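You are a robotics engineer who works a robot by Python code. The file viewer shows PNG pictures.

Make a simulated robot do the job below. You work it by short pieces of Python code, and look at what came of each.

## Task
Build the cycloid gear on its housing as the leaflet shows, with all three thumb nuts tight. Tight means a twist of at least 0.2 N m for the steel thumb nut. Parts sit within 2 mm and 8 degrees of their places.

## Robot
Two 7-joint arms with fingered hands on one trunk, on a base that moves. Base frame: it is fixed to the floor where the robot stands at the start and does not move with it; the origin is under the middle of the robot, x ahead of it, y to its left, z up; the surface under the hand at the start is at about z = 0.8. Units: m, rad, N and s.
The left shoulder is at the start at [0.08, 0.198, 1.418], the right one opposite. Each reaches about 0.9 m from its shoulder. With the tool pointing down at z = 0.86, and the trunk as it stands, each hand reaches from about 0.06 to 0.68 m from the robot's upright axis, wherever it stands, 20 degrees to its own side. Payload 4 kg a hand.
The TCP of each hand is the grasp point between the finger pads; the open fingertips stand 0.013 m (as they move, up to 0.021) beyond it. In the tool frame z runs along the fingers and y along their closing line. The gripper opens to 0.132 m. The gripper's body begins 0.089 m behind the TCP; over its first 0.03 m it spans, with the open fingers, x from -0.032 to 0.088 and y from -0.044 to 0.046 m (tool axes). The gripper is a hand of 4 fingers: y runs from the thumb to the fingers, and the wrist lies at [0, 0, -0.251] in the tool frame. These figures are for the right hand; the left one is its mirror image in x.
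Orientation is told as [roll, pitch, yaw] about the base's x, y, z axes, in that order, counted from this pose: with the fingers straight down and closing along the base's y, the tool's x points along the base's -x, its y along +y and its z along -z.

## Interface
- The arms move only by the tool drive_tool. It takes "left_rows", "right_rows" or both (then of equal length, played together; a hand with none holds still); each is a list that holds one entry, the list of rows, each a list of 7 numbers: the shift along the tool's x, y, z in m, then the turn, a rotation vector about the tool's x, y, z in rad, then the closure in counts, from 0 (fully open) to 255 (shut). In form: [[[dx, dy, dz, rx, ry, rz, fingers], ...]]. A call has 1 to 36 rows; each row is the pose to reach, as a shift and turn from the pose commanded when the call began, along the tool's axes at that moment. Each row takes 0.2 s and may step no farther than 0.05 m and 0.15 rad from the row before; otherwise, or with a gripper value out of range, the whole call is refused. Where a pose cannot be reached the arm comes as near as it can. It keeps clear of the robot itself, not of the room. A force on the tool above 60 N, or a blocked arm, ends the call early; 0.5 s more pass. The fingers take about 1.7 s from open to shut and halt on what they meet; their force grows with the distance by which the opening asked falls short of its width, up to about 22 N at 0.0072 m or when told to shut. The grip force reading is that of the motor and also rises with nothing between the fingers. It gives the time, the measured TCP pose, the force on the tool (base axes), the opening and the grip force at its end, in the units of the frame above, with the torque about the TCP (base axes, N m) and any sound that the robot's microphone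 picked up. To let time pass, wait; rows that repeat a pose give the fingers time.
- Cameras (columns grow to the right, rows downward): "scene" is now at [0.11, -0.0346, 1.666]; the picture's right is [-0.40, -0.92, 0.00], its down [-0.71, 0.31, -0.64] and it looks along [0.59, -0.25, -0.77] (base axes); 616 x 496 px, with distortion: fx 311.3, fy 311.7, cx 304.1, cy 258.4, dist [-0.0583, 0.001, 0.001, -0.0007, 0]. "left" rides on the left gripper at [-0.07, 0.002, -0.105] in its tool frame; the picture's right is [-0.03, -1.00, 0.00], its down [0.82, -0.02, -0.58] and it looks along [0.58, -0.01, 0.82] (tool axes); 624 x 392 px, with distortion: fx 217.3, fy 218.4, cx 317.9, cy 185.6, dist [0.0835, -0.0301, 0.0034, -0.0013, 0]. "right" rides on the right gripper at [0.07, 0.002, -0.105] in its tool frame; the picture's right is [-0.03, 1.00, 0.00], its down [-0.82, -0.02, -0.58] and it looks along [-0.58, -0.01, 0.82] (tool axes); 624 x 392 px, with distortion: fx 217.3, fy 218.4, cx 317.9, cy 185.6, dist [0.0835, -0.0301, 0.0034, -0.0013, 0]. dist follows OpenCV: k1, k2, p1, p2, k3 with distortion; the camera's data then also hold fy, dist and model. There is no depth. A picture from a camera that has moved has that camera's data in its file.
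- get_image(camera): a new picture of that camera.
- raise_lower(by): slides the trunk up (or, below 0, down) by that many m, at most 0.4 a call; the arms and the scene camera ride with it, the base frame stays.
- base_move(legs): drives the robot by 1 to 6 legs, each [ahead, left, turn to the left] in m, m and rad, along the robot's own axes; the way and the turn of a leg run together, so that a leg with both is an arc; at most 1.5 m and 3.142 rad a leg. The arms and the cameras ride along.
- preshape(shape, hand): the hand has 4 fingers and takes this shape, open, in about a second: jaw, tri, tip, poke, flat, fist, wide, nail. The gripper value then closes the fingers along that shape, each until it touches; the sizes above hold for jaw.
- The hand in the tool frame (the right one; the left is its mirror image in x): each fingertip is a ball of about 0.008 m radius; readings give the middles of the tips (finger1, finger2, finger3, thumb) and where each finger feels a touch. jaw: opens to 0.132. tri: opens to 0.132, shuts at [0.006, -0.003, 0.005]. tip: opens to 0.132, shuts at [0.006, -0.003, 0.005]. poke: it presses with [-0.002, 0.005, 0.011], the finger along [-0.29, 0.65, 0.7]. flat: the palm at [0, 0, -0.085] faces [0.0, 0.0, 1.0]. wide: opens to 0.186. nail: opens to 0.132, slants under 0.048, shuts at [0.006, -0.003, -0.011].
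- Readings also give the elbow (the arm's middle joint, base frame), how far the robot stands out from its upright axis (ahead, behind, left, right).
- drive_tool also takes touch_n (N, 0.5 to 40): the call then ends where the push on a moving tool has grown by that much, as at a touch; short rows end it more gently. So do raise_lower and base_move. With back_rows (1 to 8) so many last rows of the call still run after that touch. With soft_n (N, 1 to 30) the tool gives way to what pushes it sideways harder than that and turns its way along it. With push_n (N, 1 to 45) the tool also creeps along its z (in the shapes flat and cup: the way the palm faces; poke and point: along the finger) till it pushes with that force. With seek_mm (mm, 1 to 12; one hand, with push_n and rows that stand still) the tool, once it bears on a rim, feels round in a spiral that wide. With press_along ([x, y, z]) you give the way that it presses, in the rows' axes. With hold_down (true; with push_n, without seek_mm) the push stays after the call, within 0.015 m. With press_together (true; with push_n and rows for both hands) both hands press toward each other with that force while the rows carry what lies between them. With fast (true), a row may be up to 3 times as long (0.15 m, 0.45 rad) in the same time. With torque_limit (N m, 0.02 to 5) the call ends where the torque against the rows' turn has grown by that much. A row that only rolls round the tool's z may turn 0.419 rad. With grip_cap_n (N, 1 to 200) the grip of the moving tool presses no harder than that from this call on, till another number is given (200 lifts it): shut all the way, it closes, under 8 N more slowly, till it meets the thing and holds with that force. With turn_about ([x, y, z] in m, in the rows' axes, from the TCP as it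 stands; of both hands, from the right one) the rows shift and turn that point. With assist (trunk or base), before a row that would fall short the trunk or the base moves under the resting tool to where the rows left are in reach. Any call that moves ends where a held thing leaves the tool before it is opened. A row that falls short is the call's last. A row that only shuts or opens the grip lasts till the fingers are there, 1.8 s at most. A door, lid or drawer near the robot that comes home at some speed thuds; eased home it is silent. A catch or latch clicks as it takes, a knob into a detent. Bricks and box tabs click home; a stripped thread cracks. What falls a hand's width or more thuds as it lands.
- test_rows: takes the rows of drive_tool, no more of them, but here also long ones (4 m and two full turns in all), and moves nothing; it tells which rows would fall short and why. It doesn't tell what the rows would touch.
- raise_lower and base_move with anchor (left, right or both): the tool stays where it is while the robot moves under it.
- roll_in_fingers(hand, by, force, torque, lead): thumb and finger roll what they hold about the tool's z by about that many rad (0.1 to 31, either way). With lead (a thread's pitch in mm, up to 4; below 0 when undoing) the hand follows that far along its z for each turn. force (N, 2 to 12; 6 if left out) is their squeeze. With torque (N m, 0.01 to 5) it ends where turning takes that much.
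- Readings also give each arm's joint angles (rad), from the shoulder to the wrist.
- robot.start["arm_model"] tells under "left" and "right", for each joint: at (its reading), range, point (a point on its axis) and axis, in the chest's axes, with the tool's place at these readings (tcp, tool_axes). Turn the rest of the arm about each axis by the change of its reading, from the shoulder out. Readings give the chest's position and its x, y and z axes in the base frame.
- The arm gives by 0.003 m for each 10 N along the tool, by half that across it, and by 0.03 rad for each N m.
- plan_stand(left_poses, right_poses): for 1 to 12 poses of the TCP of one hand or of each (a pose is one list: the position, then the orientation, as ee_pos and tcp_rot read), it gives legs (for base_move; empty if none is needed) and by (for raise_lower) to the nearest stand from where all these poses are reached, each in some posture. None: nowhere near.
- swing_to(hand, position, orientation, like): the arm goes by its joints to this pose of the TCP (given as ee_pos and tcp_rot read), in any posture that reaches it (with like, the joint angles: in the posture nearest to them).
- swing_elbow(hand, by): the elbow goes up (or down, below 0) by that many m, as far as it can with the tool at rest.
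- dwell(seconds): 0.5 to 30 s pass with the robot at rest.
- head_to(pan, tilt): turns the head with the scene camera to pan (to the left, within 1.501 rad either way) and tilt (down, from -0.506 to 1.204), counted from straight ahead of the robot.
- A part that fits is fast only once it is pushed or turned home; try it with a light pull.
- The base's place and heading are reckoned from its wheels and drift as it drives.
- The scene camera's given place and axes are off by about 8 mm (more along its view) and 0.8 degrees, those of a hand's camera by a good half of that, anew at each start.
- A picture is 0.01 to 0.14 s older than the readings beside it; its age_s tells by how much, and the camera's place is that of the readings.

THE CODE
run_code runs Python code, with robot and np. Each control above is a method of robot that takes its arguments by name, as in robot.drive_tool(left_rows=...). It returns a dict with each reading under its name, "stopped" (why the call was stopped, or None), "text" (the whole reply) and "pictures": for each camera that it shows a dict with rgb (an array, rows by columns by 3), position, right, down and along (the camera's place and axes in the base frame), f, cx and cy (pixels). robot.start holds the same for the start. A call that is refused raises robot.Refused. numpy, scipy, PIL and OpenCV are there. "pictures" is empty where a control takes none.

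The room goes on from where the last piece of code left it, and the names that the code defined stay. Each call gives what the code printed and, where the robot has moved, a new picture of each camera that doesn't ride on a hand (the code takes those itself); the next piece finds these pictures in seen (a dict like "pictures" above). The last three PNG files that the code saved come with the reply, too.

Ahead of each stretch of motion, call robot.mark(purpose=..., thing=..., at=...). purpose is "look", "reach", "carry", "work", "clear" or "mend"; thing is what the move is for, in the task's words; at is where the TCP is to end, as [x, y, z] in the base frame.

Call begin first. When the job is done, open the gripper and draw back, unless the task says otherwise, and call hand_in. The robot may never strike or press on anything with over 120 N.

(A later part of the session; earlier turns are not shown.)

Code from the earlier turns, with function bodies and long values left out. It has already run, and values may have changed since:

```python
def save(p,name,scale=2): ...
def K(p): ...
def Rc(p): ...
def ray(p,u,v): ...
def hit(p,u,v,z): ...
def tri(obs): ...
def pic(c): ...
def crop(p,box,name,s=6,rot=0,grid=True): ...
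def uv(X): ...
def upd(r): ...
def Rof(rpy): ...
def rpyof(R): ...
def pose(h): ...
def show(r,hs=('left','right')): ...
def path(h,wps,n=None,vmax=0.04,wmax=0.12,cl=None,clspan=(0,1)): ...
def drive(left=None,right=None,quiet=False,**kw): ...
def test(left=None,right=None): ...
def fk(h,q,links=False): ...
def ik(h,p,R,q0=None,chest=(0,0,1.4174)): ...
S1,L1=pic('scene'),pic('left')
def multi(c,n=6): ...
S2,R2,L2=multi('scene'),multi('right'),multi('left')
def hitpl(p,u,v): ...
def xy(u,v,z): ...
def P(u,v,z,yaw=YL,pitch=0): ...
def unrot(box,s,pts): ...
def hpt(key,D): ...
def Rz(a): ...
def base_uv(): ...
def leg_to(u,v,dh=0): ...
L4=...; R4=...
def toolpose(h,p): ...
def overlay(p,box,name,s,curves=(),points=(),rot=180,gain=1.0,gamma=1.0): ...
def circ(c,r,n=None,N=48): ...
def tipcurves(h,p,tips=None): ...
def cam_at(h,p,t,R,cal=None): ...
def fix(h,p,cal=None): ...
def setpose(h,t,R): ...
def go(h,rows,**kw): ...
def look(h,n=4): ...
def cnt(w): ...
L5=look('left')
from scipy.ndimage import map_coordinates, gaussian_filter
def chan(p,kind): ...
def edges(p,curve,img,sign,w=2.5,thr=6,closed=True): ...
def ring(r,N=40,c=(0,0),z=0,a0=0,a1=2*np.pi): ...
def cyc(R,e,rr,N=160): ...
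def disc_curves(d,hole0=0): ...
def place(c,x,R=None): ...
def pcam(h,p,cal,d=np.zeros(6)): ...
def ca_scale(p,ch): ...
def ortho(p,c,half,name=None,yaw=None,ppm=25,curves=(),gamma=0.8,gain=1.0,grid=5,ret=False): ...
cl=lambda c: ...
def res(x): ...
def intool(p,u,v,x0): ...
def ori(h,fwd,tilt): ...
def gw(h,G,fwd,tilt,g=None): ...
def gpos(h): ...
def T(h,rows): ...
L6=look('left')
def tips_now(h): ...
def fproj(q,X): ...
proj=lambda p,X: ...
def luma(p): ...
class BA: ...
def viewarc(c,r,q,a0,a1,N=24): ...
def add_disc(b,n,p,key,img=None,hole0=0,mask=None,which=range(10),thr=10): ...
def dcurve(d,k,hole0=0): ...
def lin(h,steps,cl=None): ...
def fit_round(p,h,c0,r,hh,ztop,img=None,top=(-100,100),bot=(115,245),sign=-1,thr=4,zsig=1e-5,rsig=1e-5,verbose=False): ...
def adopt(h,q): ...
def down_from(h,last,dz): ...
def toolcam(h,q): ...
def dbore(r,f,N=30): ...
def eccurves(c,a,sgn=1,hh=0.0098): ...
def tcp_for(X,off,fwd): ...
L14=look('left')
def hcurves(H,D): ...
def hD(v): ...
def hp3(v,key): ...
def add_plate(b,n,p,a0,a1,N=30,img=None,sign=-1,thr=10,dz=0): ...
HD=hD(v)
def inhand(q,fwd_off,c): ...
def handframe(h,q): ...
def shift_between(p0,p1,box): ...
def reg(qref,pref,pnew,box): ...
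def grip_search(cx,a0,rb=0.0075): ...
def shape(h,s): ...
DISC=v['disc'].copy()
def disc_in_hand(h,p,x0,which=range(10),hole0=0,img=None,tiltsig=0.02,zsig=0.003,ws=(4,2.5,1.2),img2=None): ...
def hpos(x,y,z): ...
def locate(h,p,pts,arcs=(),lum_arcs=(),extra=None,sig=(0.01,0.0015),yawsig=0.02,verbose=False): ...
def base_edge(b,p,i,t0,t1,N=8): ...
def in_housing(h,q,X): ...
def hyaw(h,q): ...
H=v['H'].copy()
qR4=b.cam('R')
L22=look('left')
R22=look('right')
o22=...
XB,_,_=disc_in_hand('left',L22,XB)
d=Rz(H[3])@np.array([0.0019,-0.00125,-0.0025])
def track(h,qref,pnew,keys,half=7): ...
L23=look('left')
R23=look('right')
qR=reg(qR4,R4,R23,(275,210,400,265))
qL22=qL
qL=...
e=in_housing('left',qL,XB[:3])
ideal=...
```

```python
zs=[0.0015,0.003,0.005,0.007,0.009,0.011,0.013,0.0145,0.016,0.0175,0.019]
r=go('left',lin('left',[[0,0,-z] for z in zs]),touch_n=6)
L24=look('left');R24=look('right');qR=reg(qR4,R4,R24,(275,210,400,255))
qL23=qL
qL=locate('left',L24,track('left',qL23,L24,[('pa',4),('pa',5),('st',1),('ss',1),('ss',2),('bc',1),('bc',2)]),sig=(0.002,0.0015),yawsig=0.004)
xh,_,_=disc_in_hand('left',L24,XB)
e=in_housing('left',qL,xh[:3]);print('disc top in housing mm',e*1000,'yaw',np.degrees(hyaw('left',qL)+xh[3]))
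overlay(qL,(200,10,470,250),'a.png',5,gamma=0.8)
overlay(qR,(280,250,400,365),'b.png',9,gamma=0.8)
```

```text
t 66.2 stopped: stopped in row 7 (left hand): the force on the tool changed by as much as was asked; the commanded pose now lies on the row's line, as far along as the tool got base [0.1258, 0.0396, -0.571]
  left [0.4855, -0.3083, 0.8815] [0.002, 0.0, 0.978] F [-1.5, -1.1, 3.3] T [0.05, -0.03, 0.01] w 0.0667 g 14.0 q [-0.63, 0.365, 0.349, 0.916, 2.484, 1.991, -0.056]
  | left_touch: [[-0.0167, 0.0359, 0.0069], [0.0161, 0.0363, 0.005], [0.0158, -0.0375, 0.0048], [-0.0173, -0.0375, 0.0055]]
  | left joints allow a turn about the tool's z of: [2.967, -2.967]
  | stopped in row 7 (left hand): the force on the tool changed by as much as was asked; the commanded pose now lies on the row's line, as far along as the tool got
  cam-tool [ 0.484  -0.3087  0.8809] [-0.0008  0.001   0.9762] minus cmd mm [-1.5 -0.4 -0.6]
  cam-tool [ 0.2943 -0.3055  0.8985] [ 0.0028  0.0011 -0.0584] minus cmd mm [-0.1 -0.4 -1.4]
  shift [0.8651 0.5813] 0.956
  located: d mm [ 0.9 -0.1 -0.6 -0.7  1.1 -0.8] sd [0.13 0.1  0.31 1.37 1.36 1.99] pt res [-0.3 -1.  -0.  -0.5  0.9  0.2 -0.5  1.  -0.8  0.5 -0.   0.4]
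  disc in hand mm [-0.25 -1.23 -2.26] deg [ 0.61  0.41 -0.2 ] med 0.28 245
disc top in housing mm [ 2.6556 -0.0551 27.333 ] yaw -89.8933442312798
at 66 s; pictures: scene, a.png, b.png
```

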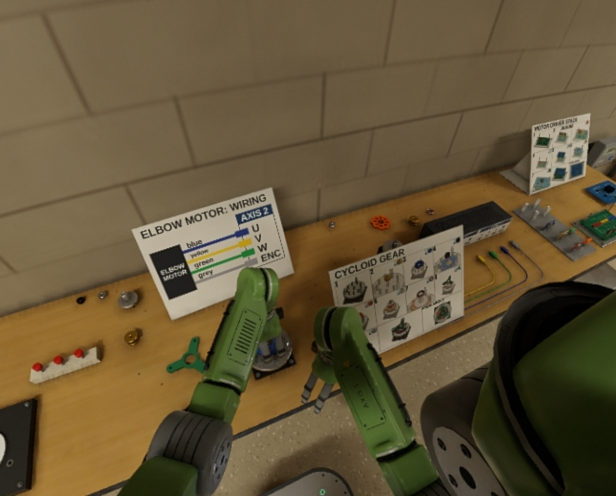

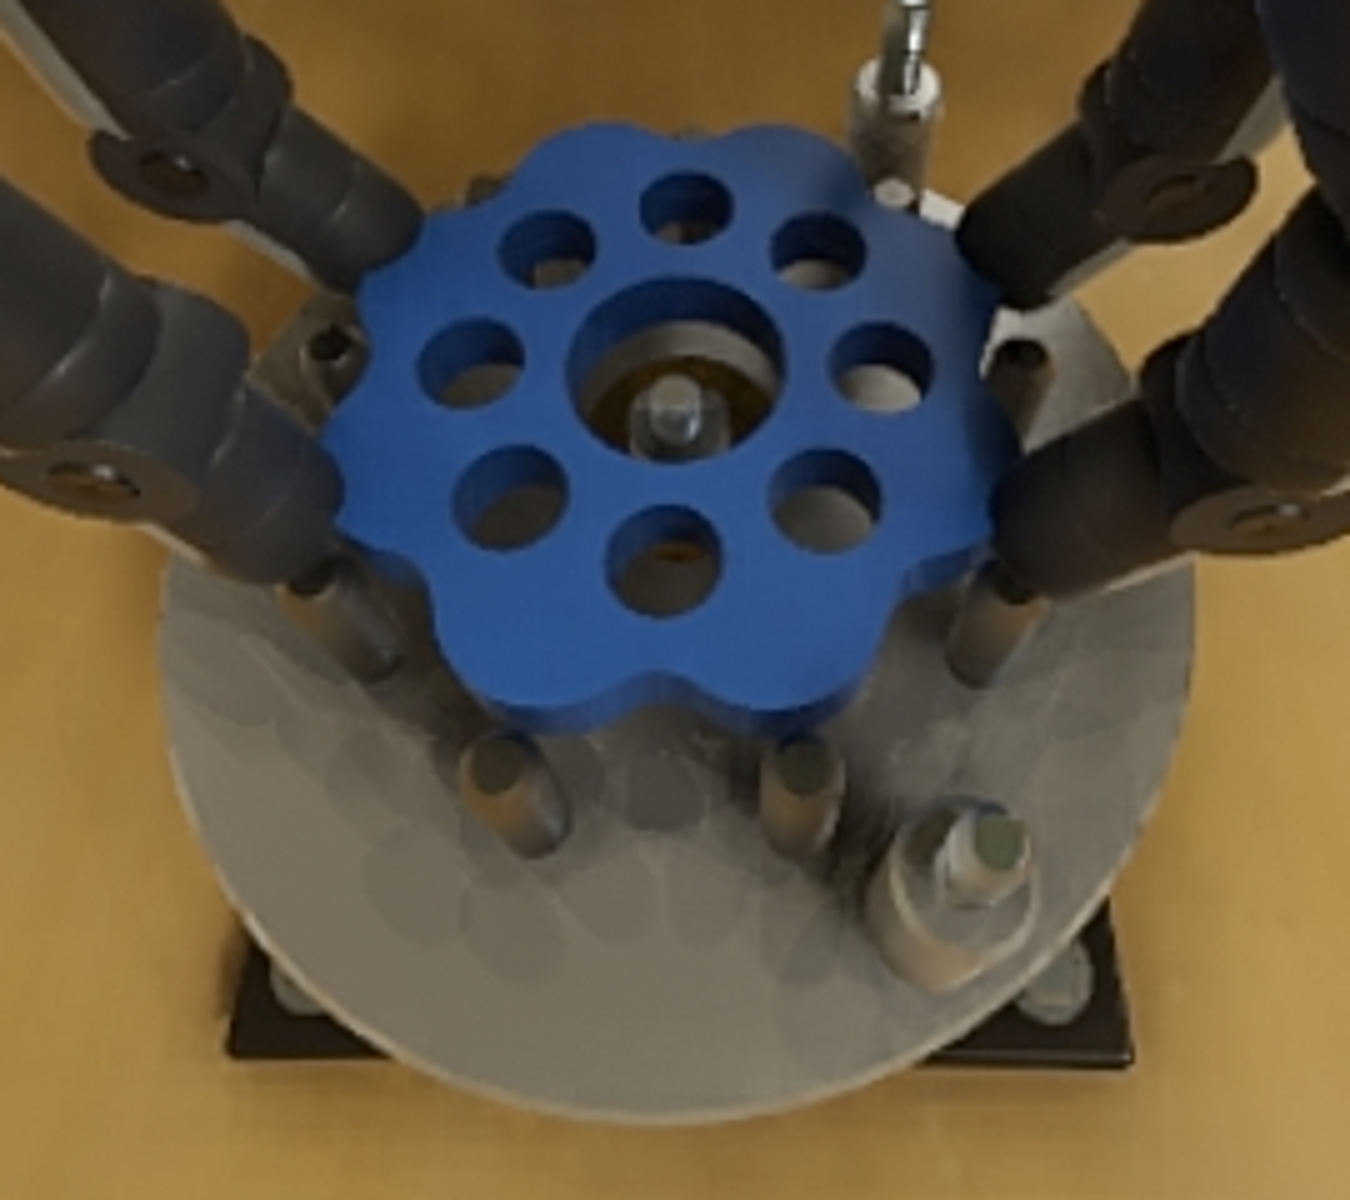

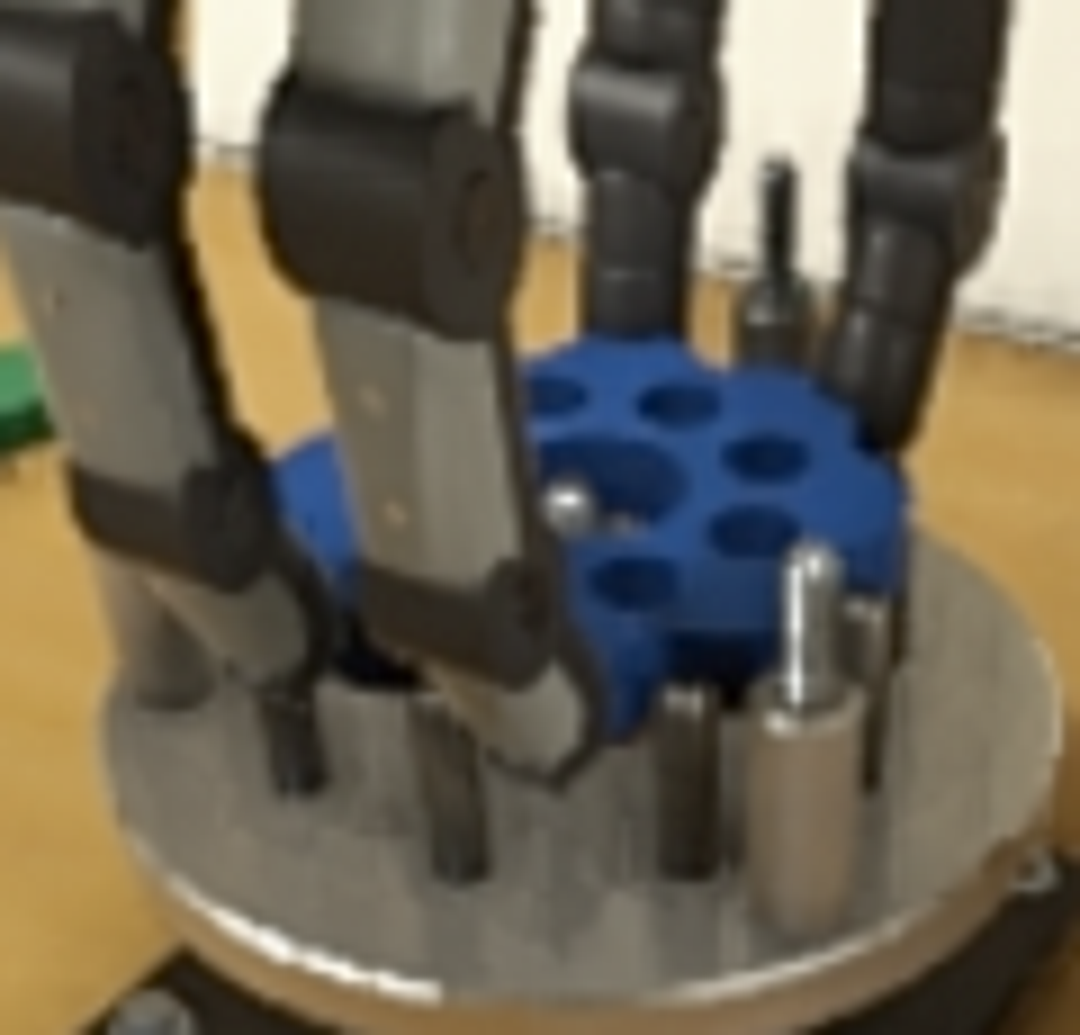

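```python
d0=Rz(H[3])@np.array([0.0003,0,0])
zs=[0,0,0.001,0.0025,0.004,0.0055,0.007,0.0085,0.010,0.0115]
r=go('left',lin('left',[d0+[0,0,-z] for z in zs]),touch_n=5,grip_cap_n=3);print(r['left_fingertips'])
def disc_state(qref,keys=[('pa',4),('pa',5),('st',1),('ss',1),('ss',2),('bc',1),('bc',2)],x0=None):
    Lp=look('left');q=locate('left',Lp,track('left',qref,Lp,keys),sig=(0.002,0.0015),yawsig=0.004)
    xh,_,_=disc_in_hand('left',Lp,XB if x0 is None else x0,zsig=0.01)
    print('disc top in housing mm',in_housing('left',q,xh[:3])*1000,'yaw',np.degrees(hyaw('left',q)+xh[3]));return q
qL=disc_state(qL)
R25=look('right');qR=reg(qR4,R4,R25,(275,210,400,250))
overlay(qL,(200,10,470,250),'a.png',5,gamma=0.8)
overlay(qR,(280,250,400,365),'b.png',9,gamma=0.8)
```

```text
t 68.7 stopped: None base [0.1258, 0.0396, -0.571]
  left [0.4839, -0.3093, 0.8697] [0.0, 0.002, 0.978] F [-3.0, -2.2, 2.1] T [0.02, -0.02, 0.02] w 0.0706 g 3.5 q [-0.63, 0.379, 0.319, 0.901, 2.51, 1.944, -0.031]
  | left_touch: [[-0.0216, 0.0379, 0.0052], [0.015, 0.0357, 0.0051], [0.0152, -0.0367, 0.0046], [-0.0207, -0.0396, 0.0051]]
  | left joints allow a turn about the tool's z of: [2.967, -2.967]
  cmd [ 0.4853 -0.3085  0.87  ] [0.002 0.    0.978] reading-cmd mm [-1.4 -0.8 -0.3]
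[[-0.0188, 0.0428, 0.0053], [0.0179, 0.0421, 0.0059], [0.0184, -0.0411, 0.0045], [-0.0181, -0.0432, 0.0052]]
  cam-tool [ 0.4842 -0.3095  0.8707] [-0.0006  0.0039  0.9767] minus cmd mm [-1.1 -0.9  0.7]
  located: d mm [ 0.1  0.1 -1.3  0.2 -0.4 -4.5] sd [0.11 0.09 0.27 1.35 1.33 1.88] pt res [-0.3  1.4 -0.9  2.5 -0.4 -0.3  1.3 -2.8  0.4 -0.6  0.  -0.8 -0.5  0.2]
  disc in hand mm [ 0.05 -2.1  -2.08] deg [ 0.89 -1.66  0.25] med 0.26 245
disc top in housing mm [ 2.5495 -0.4851 16.663 ] yaw -89.78718284761989
  cam-tool [ 0.2942 -0.3056  0.8985] [ 0.0029  0.0011 -0.0586] minus cmd mm [-0.2 -0.5 -1.4]
  shift [0.9005 0.6497] 0.968
at 69 s; pictures: scene, a.png, b.png
```

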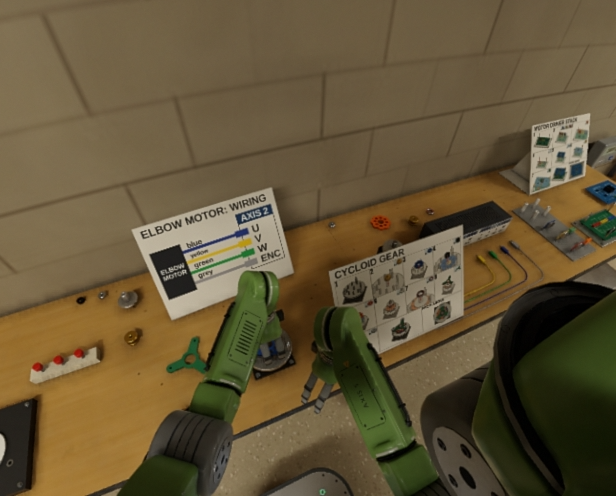

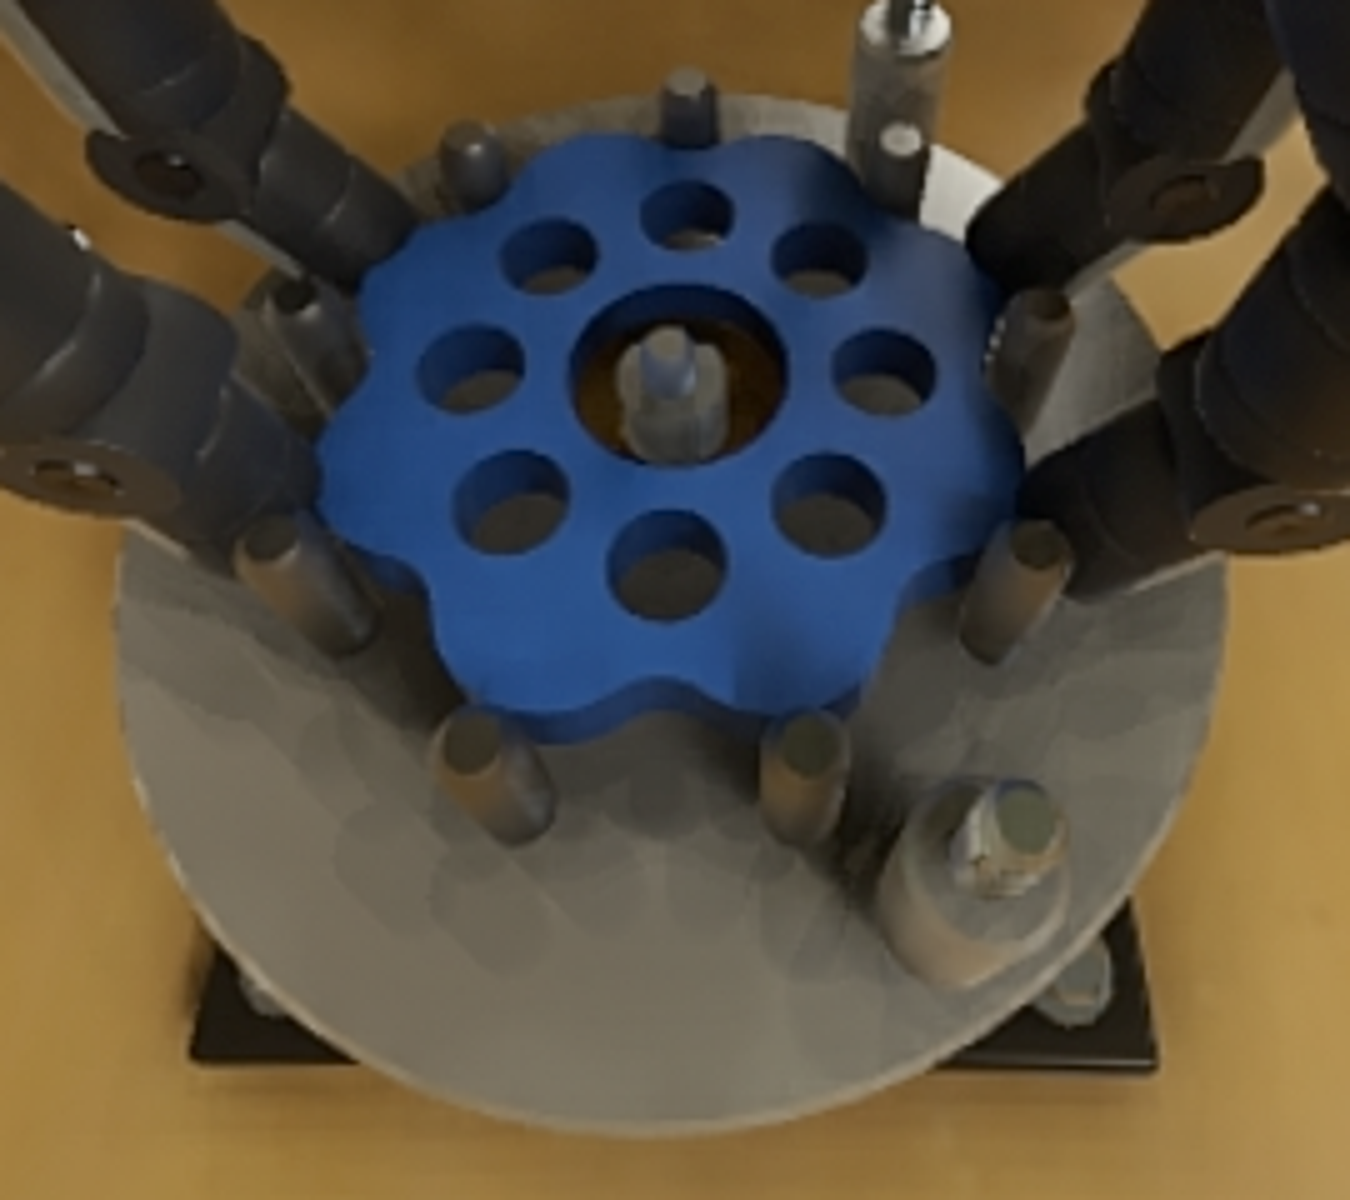

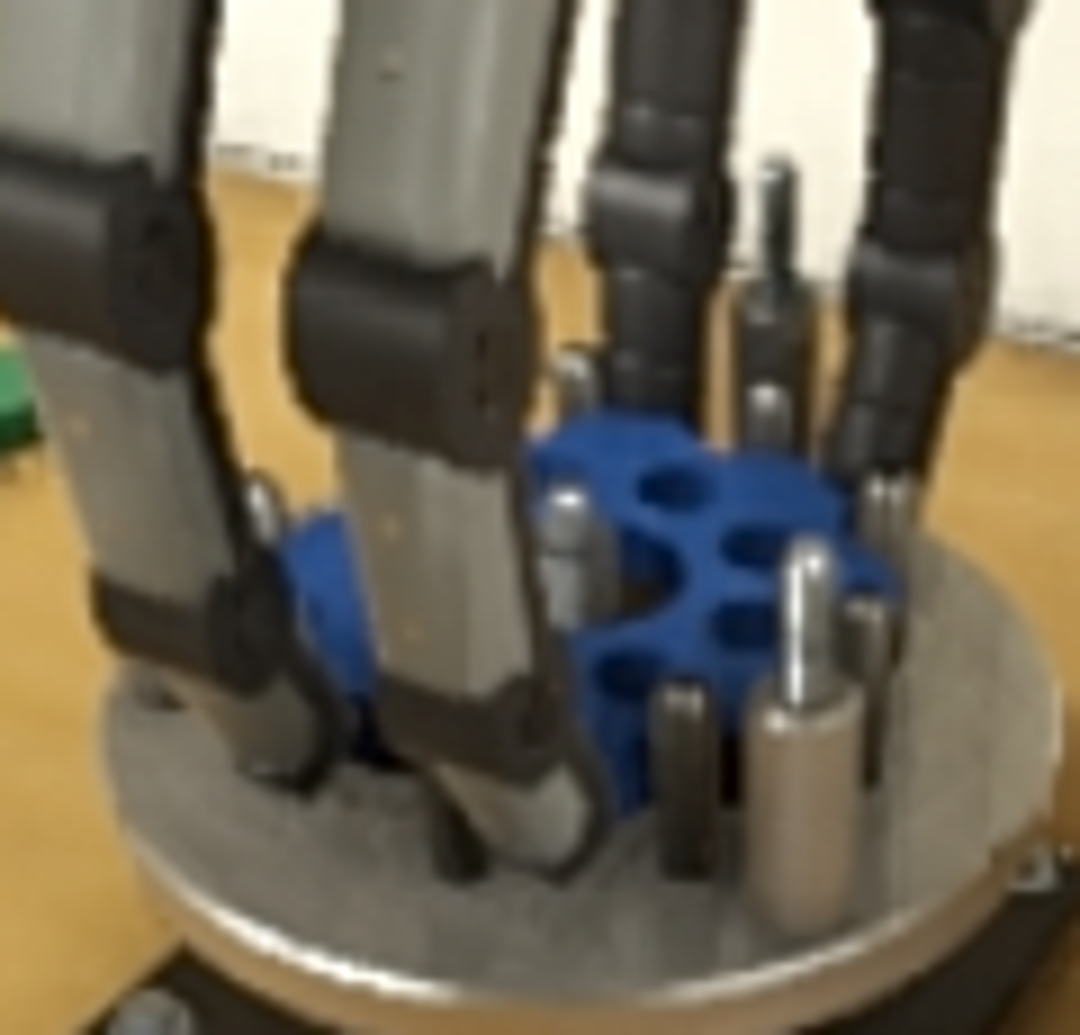

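```python
robot.mark(purpose='clear',thing='blue disc',at=list(pose('left')[0]+[0,0,0.07]))
rows=lin('left',[[0,0,0],[0,0,0]],cnt(0.079))+[lin('left',[[0,0,z]],cnt(w))[0] for z,w in [(0.004,0.079),(0.012,0.079),(0.025,0.079),(0.042,0.079),(0.058,0.079),(0.066,0.079)]]
r=go('left',rows,grip_cap_n=200)
L26=look('left')
qL=locate('left',L26,track('left',qL22,L26,[('pa',4),('pa',5),('pa',3),('pa',6),('st',1),('ss',1),('ss',2),('bc',1),('bc',2)]),sig=(0.001,0.0015),yawsig=0.004)
x0=np.r_[handframe('left',qL).T@(hpos(0.003,0,0.0096)-qL['t']),XB[3],0,0]
xh,_,_=disc_in_hand('left',L26,x0,zsig=0.01)
print('disc top in housing mm',in_housing('left',qL,xh[:3])*1000,'yaw',np.degrees(hyaw('left',qL)+xh[3]))
R26=look('right');qR=reg(qR4,R4,R26,(275,210,400,250))
ideal=[(cl(dcurve(DISC,k))@Rz(H[3]).T+hpos(0.003,0,z),(0,255,0)) for k,z in [(0,0),(0,0.0096)]]
overlay(qL,(230,0,430,210),'a.png',6,gamma=0.8)
overlay(qR,(280,250,400,365),'b.png',9,ideal,gamma=0.8)
```

```text
t 72.2 stopped: None base [0.1258, 0.0396, -0.57]
  left [0.484, -0.3074, 0.9356] [0.0, 0.002, 0.978] F [0.2, 0.0, 0.7] T [-0.01, -0.01, -0.01] w 0.0796 g 0.0 q [-0.63, 0.307, 0.494, 0.976, 2.356, 2.215, -0.183]
  | left joints allow a turn about the tool's z of: [2.967, -3.142]
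  cmd [ 0.4853 -0.3085  0.936 ] [0.002 0.    0.978] reading-cmd mm [-1.3  1.1 -0.4]
  cam-tool [ 0.4835 -0.3085  0.9349] [-0.0014  0.0024  0.9752] minus cmd mm [-1.9  0.1 -1.1]
  located: d mm [-0.1  1.1 -5.  -0.9 -0.8 13.8] sd [0.21 0.18 0.67 1.43 1.43 2.89] pt res [-5.8 -9.2  2.6  2.   1.   5.3  5.2  3.   0.8 -0.4]
  disc in hand mm [ -1.    -1.33 -73.77] deg [ 0.23 -0.23 -0.1 ] med 0.3 269
disc top in housing mm [ 2.2429 -1.1833  5.4687] yaw -89.48663736305663
  cam-tool [ 0.2943 -0.3052  0.8986] [ 0.0024  0.0012 -0.0583] minus cmd mm [-0.1 -0.1 -1.3]
  shift [0.6139 0.5382] 0.971
at 72 s; pictures: scene, a.png, b.png
```

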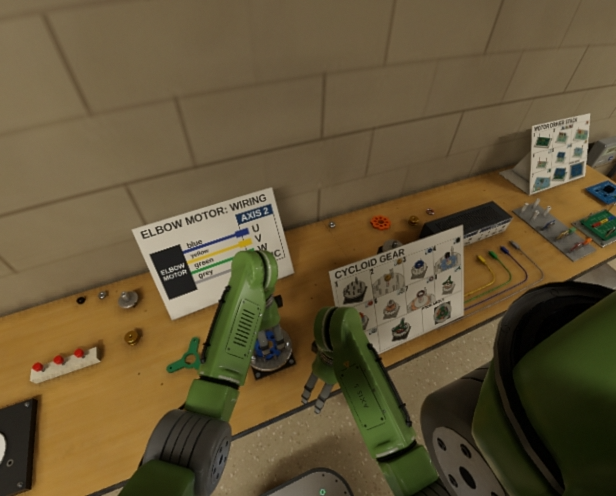

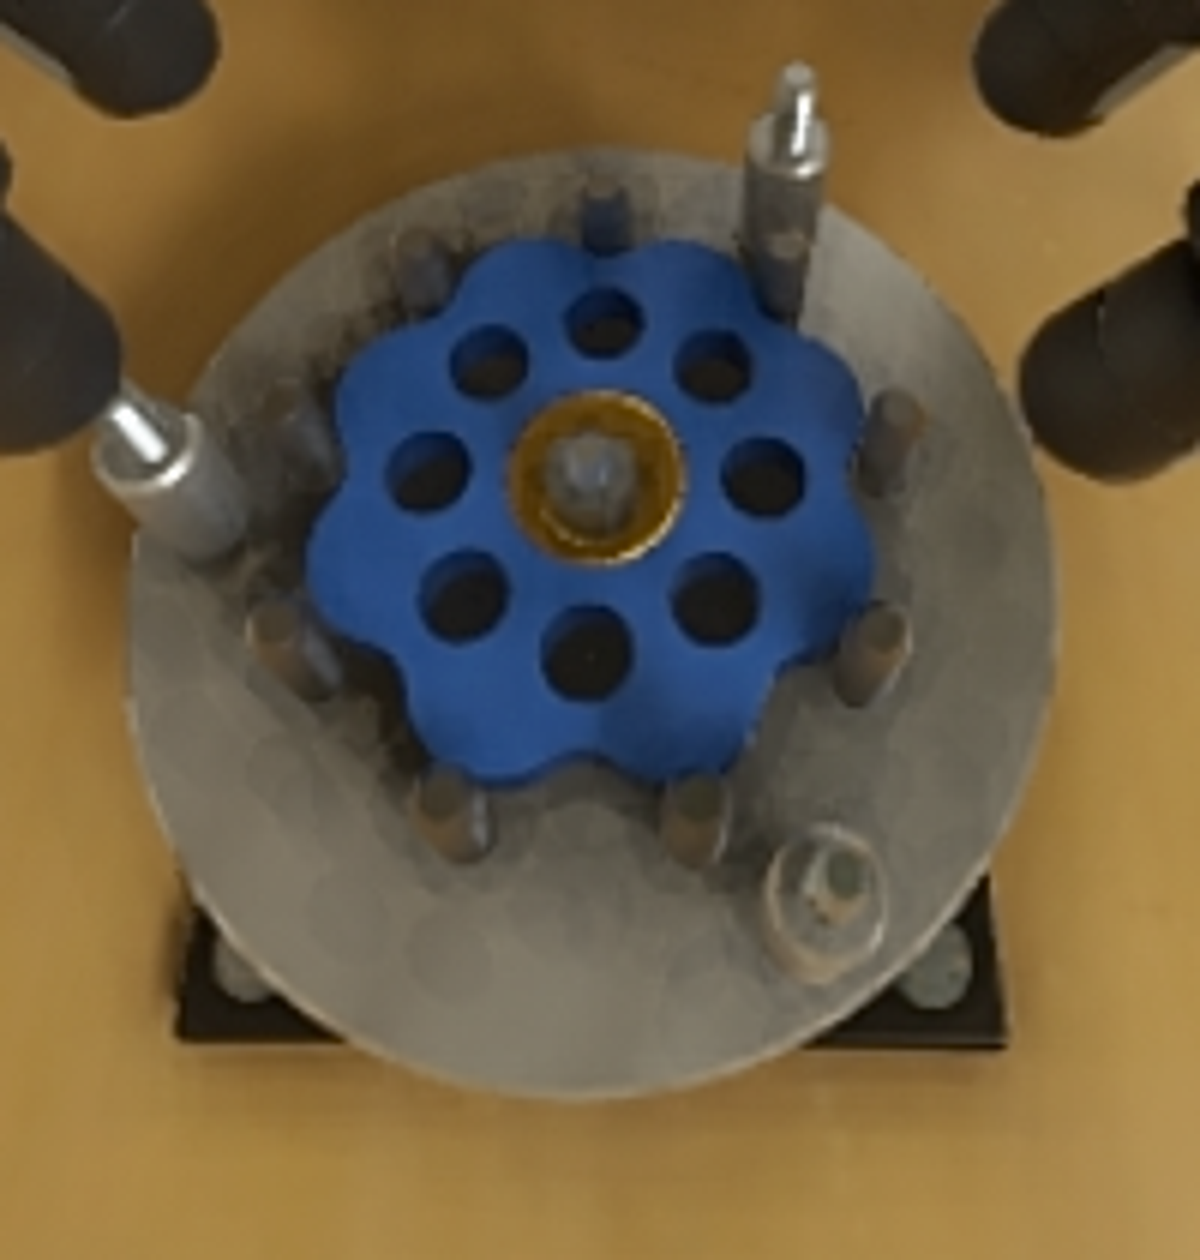

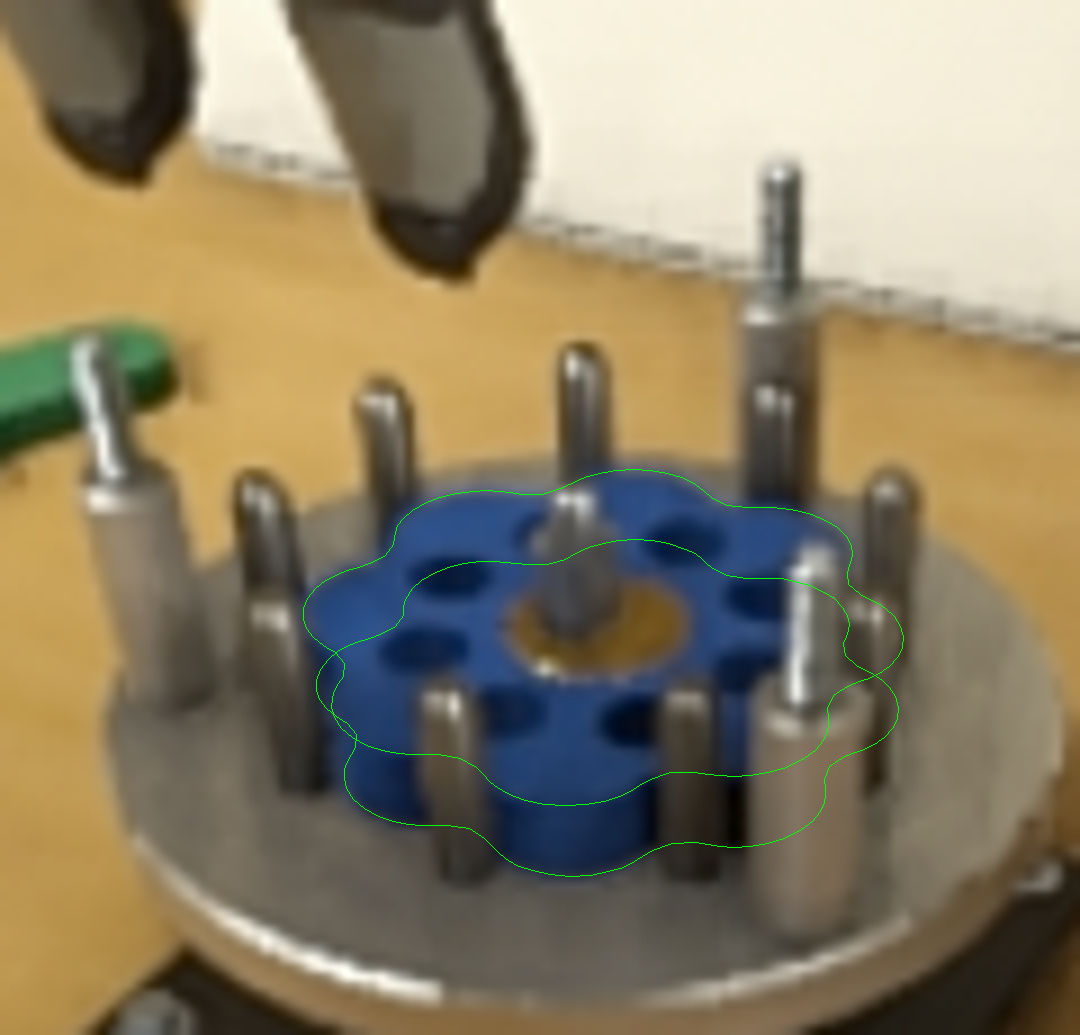

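```python
S3=multi('scene',10)
crop(S3,(310,190,480,275),'a.png',9)
crop(S2,(450,150,616,280),'b.png',9)
ob={'black':[(L4,(556,200)),(L5,(445,58)),(L2,(465,157))],'nut':[(L4,(608,202)),(L5,(526,62)),(L6,(468,222))],'flange':[(L4,(678,222)),(L5,(627,77)),(L6,(559,222))]}
for n,o in ob.items():
    oo=[(fix('left',p),624-u/2-.5,392-v/2-.5) for p,(u,v) in o]
    print(n,[uv(hit(*a,0.807 if n!='flange' else 0.823)) for a in oo],uv(tri(oo)[0]))
print(uv(hit(fix('left',L14),624-620/2-.5,392-75/2-.5,0.806)),uv(H[:3]),base_uv())
crop(fix('left',L5),(280,320,420,385),'c.png',10,180,False)
```

```text
black [array([1.0016, 0.5113, 0.807 ]), array([1.0012, 0.5132, 0.807 ]), array([1.0037, 0.5124, 0.807 ])] [0.9988 0.5115 0.8085]
nut [array([0.9961, 0.4407, 0.807 ]), array([0.996 , 0.4426, 0.807 ]), array([1.0264, 0.4472, 0.807 ])] [0.9812 0.4411 0.8145]
flange [array([0.9221, 0.3558, 0.823 ]), array([0.9192, 0.3573, 0.823 ]), array([0.9438, 0.3564, 0.823 ])] [0.9123 0.3579 0.828 ]
[ 0.9809 -0.4211  0.806 ] [0.5753 0.0014 0.8507] [ 0.0852  0.1006 -0.007 ]
at 72 s; pictures: a.png, b.png, c.png
```

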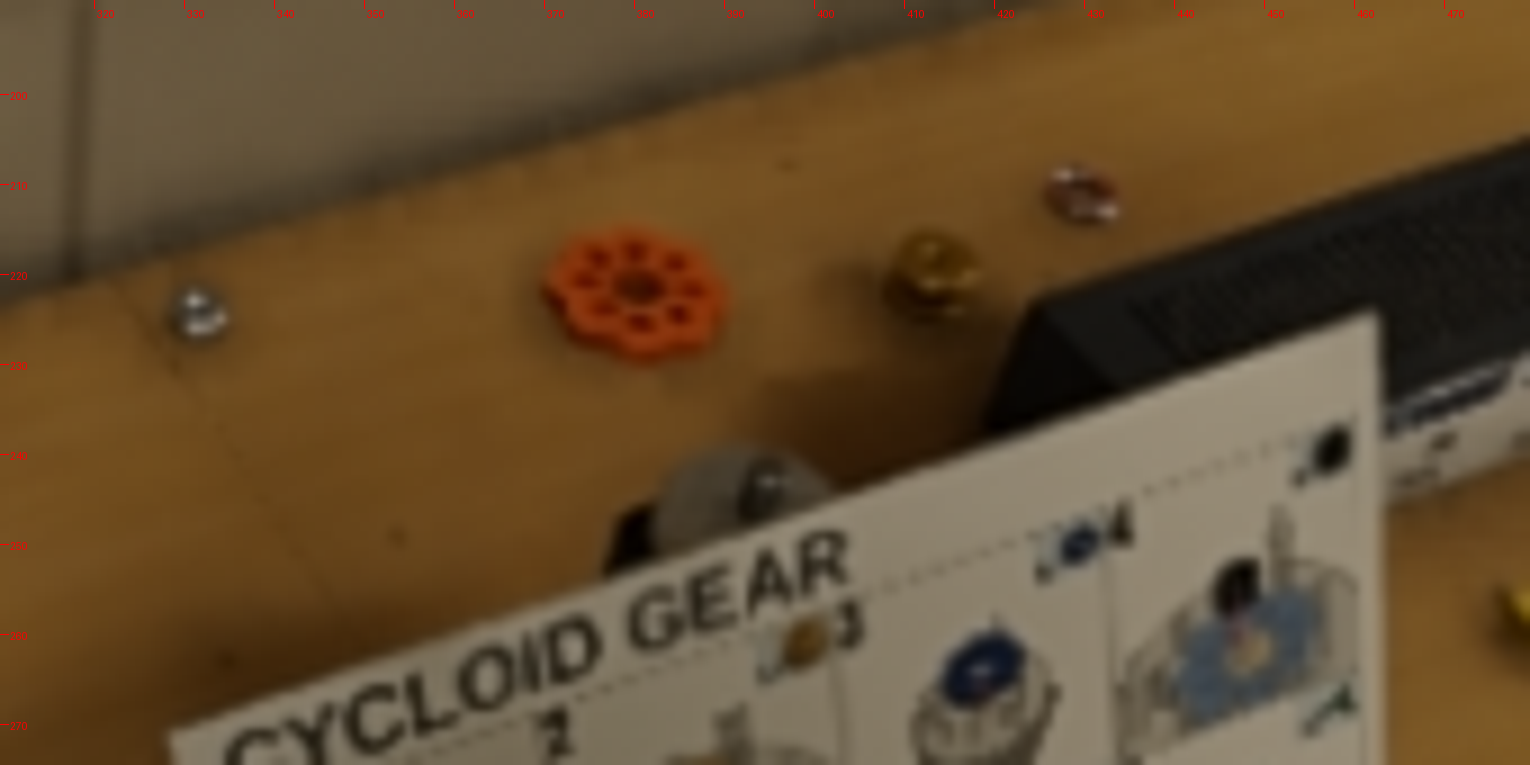

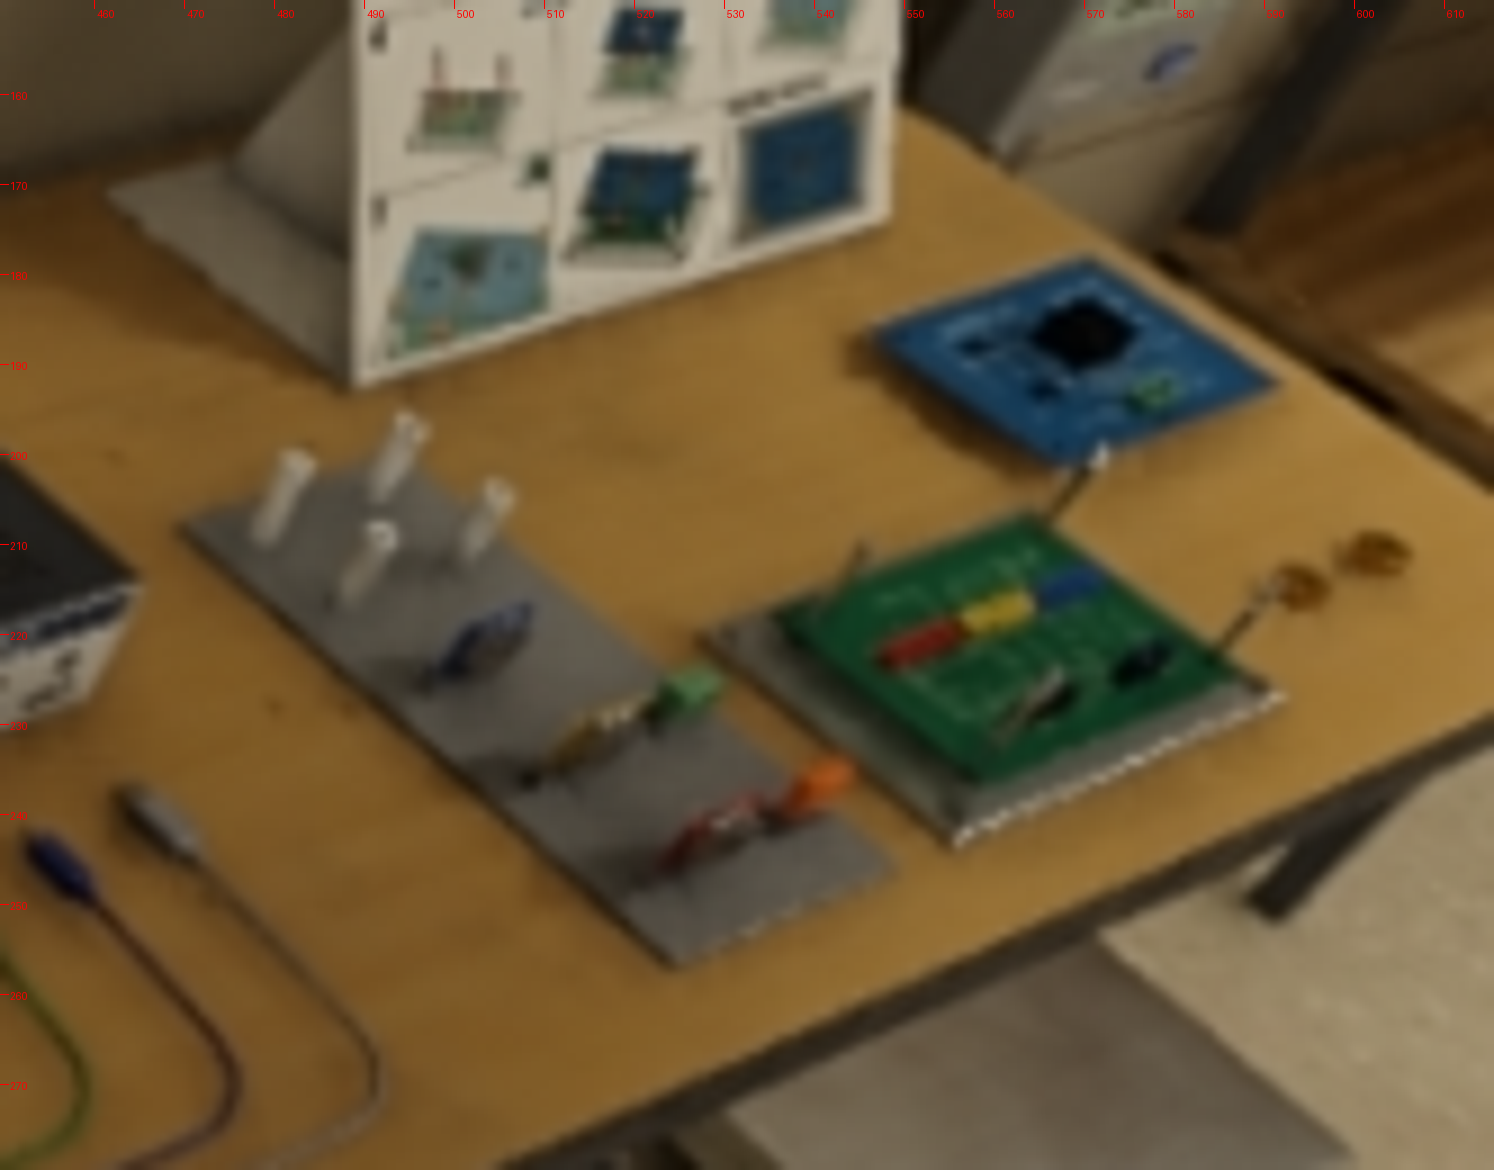

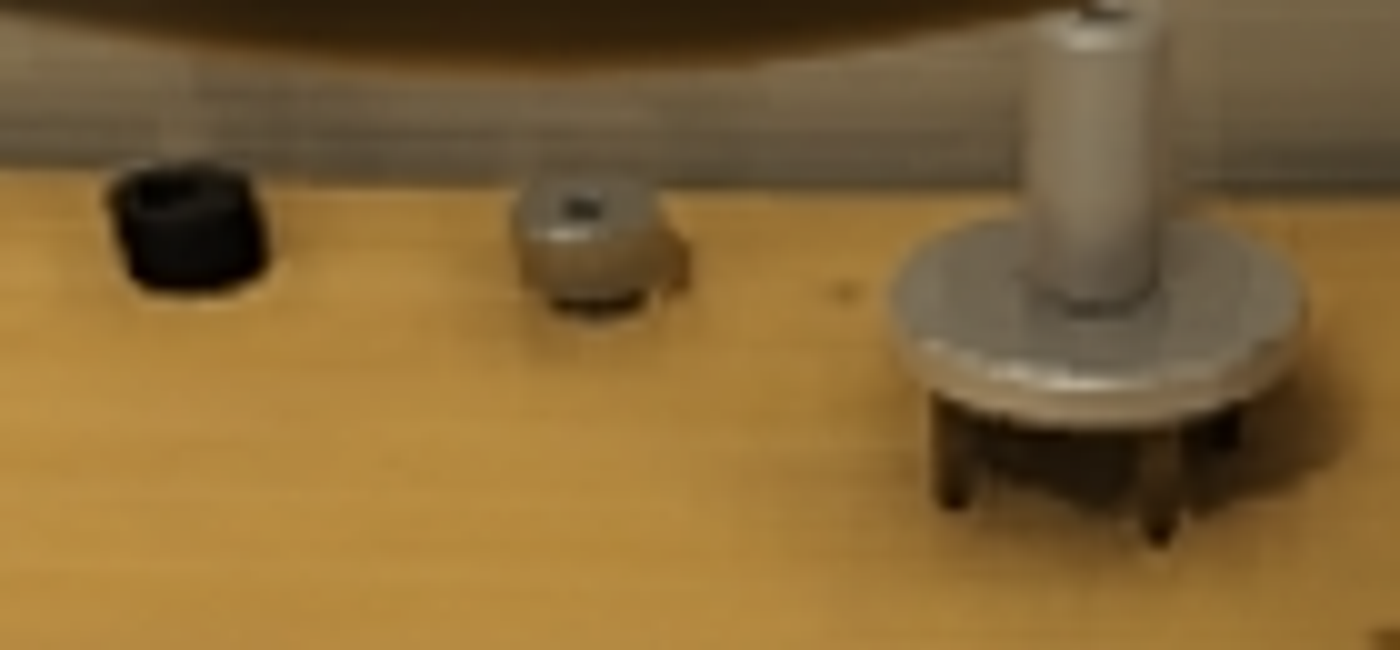

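```python
q=fix('left',L4)
for u_ in (400,560,700): print('back edge',uv(hit(q,624-u_/2-.5,392-(184+(u_-400)*0.012)/2-.5,0.802)))
q=fix('left',L5)
print(uv(hit(q,420-400/10-.5,385-182/10-.5,0.802)))
crop(S3,(100,60,400,330),'a.png',4)
crop(S2,(60,60,360,330),'b.png',4)
crop(S1,(0,170,300,380),'c.png',5)
```

```text
back edge [1.0469 0.7306 0.802 ]
back edge [1.0457 0.5079 0.802 ]
back edge [1.0366 0.3095 0.802 ]
[1.0369 0.4824 0.802 ]
at 72 s; pictures: a.png, b.png, c.png
```

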